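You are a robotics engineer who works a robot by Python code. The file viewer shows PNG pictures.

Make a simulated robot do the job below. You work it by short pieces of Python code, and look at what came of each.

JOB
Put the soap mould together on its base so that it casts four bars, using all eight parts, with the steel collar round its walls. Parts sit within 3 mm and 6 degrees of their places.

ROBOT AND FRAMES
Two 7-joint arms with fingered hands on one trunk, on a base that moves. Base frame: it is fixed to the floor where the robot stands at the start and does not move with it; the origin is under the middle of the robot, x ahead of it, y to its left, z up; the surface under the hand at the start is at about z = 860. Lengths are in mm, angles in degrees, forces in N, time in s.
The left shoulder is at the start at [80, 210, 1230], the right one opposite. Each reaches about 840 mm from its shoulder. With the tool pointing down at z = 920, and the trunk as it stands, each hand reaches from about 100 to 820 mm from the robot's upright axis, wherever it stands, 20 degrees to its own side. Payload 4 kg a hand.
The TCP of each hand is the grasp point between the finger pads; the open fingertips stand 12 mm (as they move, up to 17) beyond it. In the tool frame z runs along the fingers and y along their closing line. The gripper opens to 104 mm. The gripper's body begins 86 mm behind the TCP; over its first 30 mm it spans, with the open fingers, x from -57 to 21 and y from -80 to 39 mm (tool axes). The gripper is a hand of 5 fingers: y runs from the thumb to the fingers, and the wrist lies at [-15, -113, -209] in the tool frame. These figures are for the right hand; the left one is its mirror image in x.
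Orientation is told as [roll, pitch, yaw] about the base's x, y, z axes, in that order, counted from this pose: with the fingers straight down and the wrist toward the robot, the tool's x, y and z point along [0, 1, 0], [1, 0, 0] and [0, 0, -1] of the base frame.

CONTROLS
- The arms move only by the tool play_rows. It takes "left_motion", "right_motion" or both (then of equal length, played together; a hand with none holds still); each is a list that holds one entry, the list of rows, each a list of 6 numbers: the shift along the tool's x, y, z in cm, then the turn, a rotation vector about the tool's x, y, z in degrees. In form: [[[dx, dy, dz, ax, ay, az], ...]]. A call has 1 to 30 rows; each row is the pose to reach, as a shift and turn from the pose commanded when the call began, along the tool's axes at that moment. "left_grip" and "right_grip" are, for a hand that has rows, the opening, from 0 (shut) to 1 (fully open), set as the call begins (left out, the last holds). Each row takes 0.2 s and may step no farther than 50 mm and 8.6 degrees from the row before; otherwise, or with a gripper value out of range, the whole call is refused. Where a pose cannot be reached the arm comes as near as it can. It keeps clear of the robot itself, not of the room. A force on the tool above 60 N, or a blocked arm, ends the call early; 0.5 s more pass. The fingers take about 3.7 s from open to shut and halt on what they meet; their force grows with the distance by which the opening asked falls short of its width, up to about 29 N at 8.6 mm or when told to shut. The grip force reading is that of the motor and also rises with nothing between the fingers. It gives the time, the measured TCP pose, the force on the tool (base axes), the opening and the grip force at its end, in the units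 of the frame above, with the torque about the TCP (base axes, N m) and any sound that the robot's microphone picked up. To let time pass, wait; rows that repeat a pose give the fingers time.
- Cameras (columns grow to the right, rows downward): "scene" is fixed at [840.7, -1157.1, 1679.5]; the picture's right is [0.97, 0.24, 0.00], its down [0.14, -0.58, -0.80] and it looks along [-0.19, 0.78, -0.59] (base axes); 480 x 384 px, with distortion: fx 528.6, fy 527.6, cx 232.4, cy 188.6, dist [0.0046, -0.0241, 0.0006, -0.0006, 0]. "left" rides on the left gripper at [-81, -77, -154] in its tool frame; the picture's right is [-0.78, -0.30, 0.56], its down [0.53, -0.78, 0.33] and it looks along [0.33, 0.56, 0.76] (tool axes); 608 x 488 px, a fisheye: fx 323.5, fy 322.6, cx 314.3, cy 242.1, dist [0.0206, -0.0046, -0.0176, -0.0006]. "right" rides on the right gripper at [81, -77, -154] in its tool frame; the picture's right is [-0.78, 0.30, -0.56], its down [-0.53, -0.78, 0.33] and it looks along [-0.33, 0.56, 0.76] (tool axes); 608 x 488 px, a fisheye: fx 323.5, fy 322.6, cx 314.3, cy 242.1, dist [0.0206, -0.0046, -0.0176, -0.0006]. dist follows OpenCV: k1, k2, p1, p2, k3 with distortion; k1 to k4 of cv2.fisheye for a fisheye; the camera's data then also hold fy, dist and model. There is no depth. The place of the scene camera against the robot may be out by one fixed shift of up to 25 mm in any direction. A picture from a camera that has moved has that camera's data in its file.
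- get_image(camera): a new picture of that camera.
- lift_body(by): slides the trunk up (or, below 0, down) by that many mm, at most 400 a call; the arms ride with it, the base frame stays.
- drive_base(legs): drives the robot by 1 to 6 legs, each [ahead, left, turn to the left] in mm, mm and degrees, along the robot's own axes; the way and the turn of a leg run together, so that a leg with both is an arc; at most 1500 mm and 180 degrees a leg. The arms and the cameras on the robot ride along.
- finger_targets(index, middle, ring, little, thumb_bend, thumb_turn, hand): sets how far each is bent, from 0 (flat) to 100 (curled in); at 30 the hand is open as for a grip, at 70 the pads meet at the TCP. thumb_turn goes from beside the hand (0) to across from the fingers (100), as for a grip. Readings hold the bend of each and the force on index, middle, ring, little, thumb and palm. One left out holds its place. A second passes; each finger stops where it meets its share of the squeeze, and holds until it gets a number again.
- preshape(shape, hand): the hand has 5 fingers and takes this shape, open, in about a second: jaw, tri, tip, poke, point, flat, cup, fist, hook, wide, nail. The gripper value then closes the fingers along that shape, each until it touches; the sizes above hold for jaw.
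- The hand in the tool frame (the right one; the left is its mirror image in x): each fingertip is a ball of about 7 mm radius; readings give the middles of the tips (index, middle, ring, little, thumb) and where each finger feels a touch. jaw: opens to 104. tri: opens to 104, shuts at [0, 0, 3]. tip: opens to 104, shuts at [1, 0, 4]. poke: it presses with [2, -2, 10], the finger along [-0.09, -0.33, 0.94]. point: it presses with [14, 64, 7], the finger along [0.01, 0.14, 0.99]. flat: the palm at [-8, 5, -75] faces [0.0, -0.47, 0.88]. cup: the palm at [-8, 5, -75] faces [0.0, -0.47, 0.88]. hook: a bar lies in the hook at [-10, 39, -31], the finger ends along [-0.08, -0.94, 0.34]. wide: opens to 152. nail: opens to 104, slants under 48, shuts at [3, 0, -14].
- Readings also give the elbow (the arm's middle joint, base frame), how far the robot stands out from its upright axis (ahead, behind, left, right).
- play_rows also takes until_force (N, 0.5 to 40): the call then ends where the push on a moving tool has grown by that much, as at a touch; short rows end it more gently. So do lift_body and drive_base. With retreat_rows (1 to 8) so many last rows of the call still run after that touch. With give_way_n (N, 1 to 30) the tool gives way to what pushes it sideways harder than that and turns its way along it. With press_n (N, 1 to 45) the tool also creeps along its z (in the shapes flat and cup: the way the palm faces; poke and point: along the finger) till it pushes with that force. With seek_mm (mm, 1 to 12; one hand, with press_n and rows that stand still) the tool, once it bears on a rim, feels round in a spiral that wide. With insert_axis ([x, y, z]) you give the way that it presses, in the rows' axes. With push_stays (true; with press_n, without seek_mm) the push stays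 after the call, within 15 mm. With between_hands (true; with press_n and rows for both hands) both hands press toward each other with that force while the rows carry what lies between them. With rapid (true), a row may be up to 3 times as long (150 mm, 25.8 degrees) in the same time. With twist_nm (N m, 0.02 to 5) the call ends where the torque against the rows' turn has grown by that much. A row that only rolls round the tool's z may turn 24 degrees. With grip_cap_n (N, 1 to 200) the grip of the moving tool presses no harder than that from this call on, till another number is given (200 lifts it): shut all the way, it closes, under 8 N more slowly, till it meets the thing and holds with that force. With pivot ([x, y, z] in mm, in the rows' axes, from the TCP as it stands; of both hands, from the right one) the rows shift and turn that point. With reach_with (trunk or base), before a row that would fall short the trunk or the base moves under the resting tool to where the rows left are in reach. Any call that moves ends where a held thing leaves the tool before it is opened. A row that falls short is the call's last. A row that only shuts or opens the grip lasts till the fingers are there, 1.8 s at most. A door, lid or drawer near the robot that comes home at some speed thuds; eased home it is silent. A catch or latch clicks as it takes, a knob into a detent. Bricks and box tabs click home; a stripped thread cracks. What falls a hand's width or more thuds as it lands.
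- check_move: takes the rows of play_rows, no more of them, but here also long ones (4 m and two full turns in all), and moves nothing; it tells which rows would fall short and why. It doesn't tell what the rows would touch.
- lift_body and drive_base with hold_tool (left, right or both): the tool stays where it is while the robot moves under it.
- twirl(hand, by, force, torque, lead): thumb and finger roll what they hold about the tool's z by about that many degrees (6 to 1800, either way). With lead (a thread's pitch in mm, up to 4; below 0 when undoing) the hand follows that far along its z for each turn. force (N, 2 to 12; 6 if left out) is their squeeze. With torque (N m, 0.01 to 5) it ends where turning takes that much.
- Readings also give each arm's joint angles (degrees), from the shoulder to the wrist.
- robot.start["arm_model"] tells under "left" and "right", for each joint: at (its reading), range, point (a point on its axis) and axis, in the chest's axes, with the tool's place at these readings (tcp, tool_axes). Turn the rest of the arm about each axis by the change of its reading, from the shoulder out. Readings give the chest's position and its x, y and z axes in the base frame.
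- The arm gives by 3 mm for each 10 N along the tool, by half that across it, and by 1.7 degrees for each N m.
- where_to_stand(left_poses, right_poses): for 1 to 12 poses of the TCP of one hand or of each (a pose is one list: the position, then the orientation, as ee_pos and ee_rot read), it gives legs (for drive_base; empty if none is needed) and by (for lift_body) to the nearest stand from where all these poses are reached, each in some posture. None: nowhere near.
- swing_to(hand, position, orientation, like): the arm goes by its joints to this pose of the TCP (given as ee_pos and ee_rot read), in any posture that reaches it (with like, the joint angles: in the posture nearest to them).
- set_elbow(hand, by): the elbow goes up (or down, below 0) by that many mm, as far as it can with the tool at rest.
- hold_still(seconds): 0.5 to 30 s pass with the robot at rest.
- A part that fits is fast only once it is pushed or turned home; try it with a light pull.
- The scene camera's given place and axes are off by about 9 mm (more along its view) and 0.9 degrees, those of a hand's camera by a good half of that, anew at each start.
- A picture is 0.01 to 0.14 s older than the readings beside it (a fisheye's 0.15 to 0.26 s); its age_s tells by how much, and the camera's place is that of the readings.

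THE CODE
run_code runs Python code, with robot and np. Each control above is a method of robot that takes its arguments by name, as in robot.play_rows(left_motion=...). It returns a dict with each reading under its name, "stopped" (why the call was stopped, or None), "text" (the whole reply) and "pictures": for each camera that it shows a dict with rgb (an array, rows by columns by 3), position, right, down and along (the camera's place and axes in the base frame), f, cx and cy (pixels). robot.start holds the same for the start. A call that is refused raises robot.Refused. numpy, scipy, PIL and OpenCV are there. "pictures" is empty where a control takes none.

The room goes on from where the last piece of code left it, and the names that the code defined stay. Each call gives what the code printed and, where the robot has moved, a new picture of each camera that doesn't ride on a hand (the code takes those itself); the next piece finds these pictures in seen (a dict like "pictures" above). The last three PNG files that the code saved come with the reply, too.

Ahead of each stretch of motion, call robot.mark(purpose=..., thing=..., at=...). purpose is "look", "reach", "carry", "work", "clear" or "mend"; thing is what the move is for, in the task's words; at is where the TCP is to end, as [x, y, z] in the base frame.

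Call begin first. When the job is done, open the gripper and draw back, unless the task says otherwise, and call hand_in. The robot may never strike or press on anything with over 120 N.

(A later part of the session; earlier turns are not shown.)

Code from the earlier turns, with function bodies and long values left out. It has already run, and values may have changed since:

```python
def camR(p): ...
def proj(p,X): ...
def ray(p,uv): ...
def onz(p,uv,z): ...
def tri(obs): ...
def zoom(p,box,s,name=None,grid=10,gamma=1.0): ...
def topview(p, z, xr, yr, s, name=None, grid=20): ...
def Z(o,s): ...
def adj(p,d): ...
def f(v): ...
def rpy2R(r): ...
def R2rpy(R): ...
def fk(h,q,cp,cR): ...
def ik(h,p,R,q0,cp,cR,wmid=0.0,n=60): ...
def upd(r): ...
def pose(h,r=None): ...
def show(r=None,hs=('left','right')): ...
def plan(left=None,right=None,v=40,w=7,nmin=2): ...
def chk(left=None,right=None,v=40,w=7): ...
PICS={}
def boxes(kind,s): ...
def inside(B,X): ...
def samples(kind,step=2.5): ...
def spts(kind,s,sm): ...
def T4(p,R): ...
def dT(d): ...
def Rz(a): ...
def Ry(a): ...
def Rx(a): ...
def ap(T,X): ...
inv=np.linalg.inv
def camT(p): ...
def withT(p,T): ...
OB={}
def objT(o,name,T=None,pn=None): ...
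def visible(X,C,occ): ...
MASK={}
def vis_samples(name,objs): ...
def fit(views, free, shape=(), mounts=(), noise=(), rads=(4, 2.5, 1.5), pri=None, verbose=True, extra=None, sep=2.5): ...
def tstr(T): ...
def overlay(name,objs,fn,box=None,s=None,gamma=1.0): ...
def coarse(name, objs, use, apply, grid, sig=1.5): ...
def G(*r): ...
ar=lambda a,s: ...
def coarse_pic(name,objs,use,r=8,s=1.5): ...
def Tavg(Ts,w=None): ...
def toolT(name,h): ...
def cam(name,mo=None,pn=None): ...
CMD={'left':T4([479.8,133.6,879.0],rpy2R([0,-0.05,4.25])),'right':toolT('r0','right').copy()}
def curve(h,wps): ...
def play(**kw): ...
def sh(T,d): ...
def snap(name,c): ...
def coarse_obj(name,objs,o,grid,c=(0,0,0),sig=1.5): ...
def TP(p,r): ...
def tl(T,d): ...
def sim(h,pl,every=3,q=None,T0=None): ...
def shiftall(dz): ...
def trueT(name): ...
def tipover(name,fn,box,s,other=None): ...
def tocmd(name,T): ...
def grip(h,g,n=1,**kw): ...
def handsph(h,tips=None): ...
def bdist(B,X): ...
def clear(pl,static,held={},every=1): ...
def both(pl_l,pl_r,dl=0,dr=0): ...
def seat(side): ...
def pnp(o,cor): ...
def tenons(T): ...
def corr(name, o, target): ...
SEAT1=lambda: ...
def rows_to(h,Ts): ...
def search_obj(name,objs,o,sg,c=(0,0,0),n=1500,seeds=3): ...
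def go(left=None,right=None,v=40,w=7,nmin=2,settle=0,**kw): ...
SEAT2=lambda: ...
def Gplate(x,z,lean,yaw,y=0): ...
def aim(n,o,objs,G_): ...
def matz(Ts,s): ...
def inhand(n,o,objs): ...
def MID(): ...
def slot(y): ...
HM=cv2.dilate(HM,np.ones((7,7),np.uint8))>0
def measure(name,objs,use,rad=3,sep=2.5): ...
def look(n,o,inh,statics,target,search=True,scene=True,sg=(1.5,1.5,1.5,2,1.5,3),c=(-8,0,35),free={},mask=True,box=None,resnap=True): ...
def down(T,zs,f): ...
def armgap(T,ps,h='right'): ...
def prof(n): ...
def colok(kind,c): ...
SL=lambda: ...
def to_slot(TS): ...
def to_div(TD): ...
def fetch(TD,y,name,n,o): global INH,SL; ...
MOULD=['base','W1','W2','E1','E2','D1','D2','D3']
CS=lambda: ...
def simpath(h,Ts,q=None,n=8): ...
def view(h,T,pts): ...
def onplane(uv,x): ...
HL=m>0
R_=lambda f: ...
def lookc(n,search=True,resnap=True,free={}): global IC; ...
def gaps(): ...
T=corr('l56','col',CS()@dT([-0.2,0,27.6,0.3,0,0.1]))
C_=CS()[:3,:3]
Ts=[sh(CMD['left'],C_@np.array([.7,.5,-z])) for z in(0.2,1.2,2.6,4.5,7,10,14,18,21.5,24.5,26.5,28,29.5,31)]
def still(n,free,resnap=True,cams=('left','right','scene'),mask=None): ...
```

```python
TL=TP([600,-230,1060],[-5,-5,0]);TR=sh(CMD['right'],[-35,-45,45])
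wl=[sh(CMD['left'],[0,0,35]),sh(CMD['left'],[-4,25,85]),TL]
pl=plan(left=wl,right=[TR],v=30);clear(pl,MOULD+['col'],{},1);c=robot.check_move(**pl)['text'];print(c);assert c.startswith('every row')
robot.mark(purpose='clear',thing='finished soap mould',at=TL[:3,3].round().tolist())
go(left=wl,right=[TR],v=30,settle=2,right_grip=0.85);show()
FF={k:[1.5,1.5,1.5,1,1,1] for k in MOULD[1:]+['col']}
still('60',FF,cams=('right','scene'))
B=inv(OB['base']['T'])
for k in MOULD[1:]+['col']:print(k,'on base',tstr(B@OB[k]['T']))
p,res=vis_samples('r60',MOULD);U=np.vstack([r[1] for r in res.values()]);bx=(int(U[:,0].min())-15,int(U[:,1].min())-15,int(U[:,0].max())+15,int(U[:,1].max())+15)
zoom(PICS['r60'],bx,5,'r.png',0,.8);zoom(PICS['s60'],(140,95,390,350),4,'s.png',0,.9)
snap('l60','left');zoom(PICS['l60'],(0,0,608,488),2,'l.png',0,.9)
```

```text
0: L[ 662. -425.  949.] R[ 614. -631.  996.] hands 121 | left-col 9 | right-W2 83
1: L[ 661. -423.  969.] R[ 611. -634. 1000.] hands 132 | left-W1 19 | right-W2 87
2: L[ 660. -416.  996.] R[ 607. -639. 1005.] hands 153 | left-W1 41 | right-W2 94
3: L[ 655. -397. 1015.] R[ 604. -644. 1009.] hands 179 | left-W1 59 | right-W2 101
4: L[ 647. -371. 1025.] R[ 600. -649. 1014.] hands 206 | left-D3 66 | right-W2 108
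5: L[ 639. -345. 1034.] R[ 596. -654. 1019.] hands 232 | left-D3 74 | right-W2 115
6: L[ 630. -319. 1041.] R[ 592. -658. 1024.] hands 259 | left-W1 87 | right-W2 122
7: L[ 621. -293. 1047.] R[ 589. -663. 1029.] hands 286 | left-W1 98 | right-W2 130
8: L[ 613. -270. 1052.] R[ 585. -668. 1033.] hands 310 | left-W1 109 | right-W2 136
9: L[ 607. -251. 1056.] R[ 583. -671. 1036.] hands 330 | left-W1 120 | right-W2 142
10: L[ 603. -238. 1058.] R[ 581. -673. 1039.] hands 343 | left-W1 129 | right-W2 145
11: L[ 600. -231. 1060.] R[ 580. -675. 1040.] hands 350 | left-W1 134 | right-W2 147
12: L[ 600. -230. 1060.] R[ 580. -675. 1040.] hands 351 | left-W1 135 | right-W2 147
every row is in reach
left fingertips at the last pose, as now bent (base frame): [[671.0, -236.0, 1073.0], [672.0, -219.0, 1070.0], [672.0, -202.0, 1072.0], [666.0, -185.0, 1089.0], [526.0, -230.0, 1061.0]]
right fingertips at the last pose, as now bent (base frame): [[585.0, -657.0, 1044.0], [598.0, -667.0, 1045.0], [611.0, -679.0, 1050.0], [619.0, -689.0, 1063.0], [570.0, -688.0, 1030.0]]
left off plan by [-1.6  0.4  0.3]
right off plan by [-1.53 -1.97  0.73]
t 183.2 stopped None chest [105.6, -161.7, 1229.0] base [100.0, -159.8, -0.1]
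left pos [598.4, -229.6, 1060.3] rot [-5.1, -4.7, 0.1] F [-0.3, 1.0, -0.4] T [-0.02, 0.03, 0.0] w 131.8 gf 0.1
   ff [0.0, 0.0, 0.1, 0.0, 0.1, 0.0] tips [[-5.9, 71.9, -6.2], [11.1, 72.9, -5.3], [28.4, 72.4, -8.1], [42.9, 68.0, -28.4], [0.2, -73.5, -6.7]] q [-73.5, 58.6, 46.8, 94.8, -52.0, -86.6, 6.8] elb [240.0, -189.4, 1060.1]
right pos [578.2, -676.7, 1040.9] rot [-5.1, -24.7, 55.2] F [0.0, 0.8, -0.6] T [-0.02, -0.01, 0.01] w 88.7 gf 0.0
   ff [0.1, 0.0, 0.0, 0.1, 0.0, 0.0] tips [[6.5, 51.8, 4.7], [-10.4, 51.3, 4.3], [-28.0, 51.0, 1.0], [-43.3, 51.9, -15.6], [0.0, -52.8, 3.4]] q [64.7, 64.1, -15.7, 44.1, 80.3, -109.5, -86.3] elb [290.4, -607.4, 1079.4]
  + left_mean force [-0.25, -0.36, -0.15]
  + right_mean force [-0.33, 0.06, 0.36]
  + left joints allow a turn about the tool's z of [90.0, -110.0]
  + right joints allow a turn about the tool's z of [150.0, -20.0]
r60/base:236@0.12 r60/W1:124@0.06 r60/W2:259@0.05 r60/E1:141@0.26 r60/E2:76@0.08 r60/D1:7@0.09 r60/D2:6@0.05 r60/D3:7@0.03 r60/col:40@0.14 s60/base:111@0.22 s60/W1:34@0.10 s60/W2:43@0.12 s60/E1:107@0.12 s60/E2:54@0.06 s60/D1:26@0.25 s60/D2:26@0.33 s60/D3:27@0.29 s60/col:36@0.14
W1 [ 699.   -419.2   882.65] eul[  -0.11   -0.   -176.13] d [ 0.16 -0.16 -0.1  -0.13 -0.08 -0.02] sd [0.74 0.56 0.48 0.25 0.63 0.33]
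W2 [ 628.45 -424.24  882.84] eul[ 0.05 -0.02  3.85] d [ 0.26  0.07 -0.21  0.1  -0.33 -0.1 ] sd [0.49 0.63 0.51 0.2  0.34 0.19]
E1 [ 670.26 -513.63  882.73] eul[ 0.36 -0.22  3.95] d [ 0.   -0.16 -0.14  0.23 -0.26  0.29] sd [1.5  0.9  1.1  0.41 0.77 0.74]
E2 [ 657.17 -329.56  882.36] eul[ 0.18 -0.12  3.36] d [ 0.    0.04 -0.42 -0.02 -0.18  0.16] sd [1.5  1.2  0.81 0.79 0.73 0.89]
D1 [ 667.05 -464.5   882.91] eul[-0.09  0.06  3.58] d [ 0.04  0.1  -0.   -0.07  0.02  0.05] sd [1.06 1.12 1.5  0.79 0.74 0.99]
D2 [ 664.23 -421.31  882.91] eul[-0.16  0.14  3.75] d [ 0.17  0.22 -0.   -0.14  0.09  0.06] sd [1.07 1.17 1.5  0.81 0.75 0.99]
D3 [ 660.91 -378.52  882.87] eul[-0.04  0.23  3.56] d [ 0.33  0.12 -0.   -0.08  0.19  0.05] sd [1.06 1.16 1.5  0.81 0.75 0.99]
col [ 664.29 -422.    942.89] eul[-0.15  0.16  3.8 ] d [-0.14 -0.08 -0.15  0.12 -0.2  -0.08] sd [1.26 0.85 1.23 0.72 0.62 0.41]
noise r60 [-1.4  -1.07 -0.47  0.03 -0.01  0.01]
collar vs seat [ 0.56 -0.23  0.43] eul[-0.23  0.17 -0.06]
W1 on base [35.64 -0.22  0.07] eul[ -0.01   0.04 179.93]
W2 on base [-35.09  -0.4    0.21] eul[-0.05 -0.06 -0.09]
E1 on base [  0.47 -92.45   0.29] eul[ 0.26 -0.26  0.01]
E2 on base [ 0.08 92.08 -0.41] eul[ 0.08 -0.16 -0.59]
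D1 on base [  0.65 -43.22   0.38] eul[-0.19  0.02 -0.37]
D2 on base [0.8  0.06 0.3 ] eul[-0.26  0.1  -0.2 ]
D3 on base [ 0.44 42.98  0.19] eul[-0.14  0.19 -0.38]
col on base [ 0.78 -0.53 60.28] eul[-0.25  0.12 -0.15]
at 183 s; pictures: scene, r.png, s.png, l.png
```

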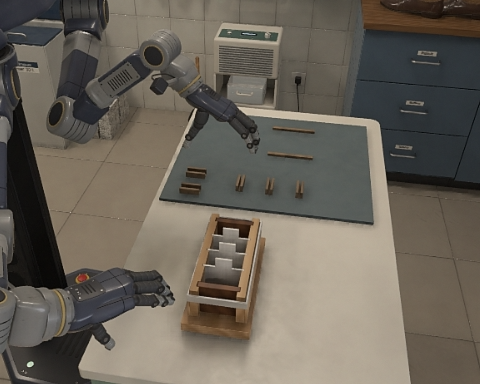

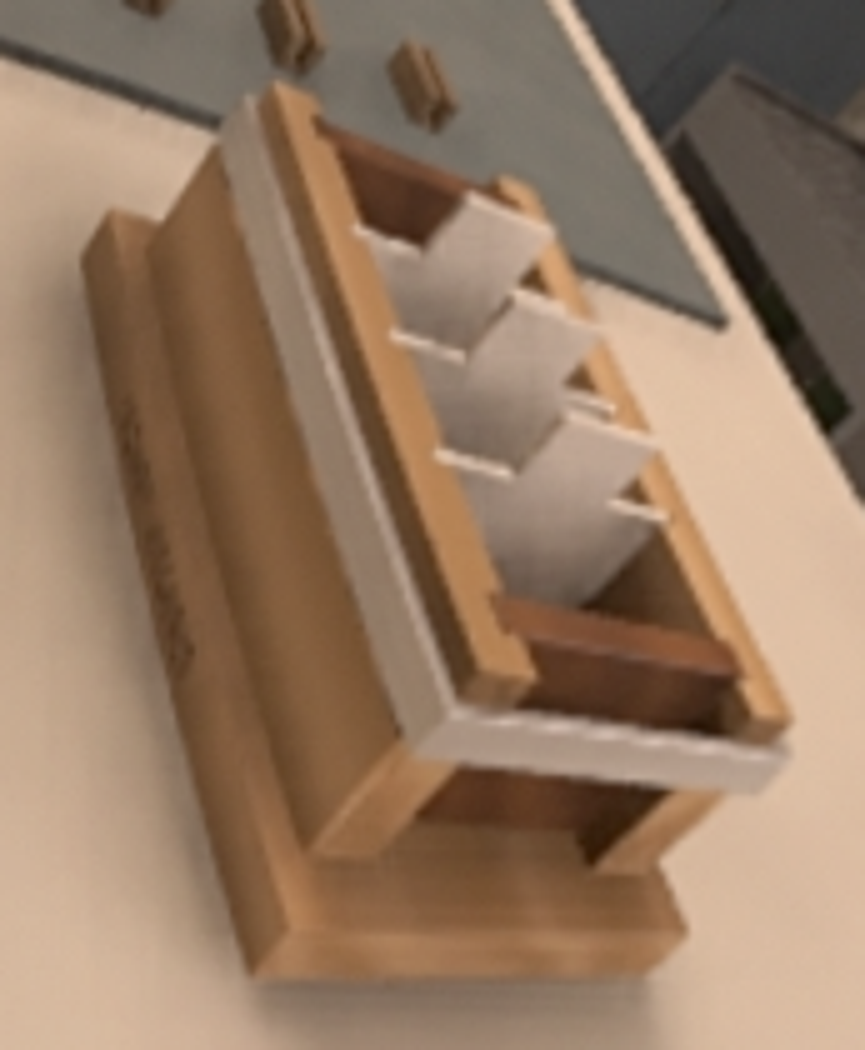

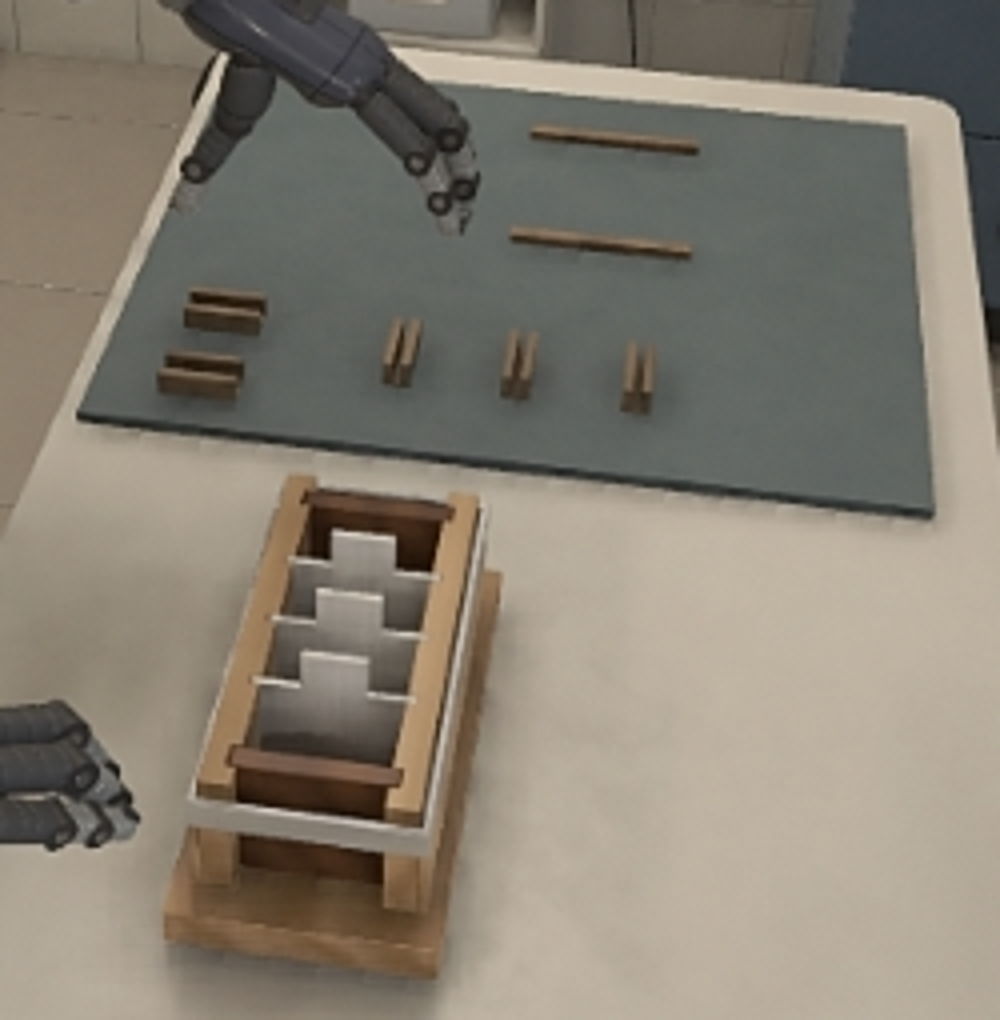

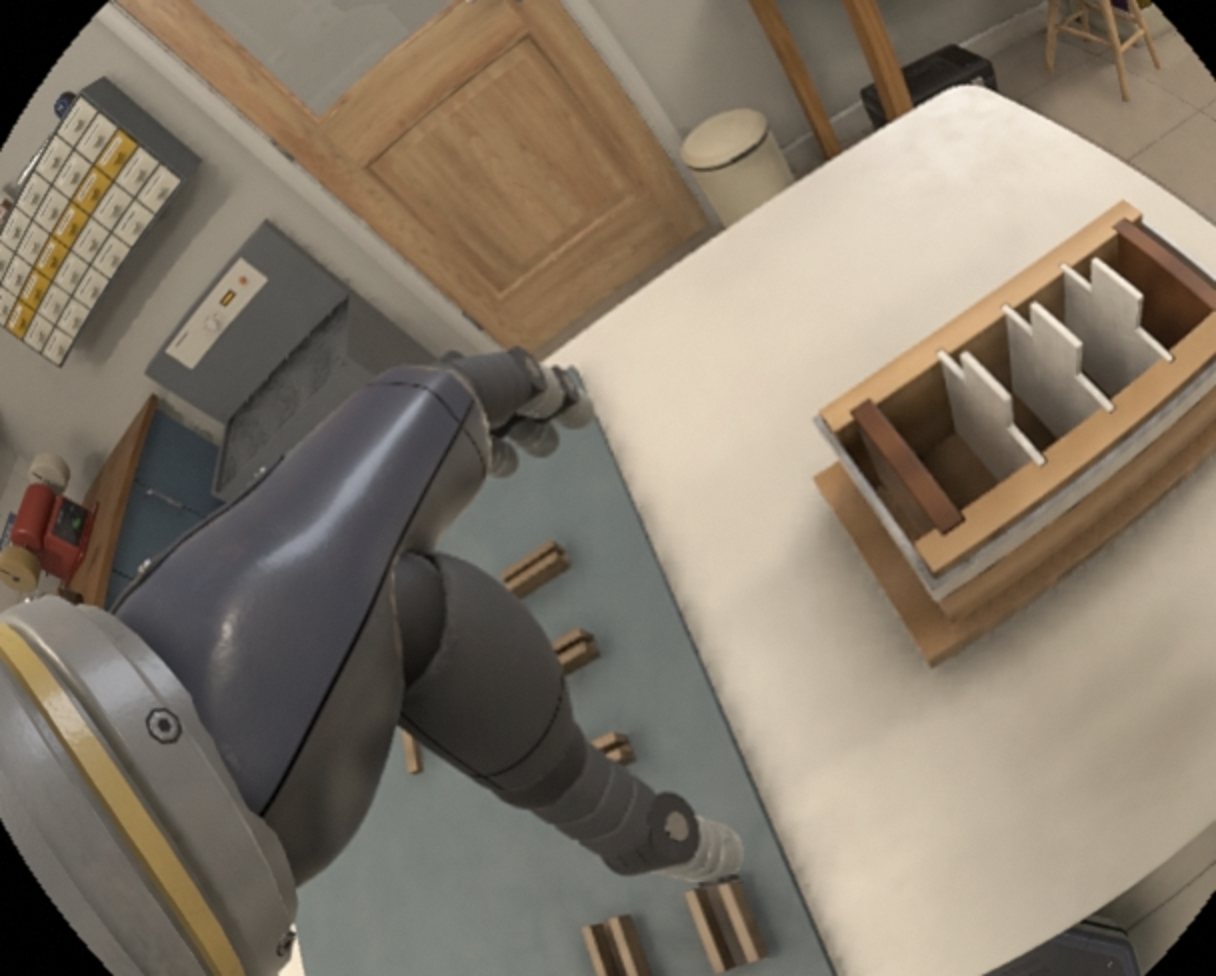

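Request:
hand_in()

```text
Handed in.
```

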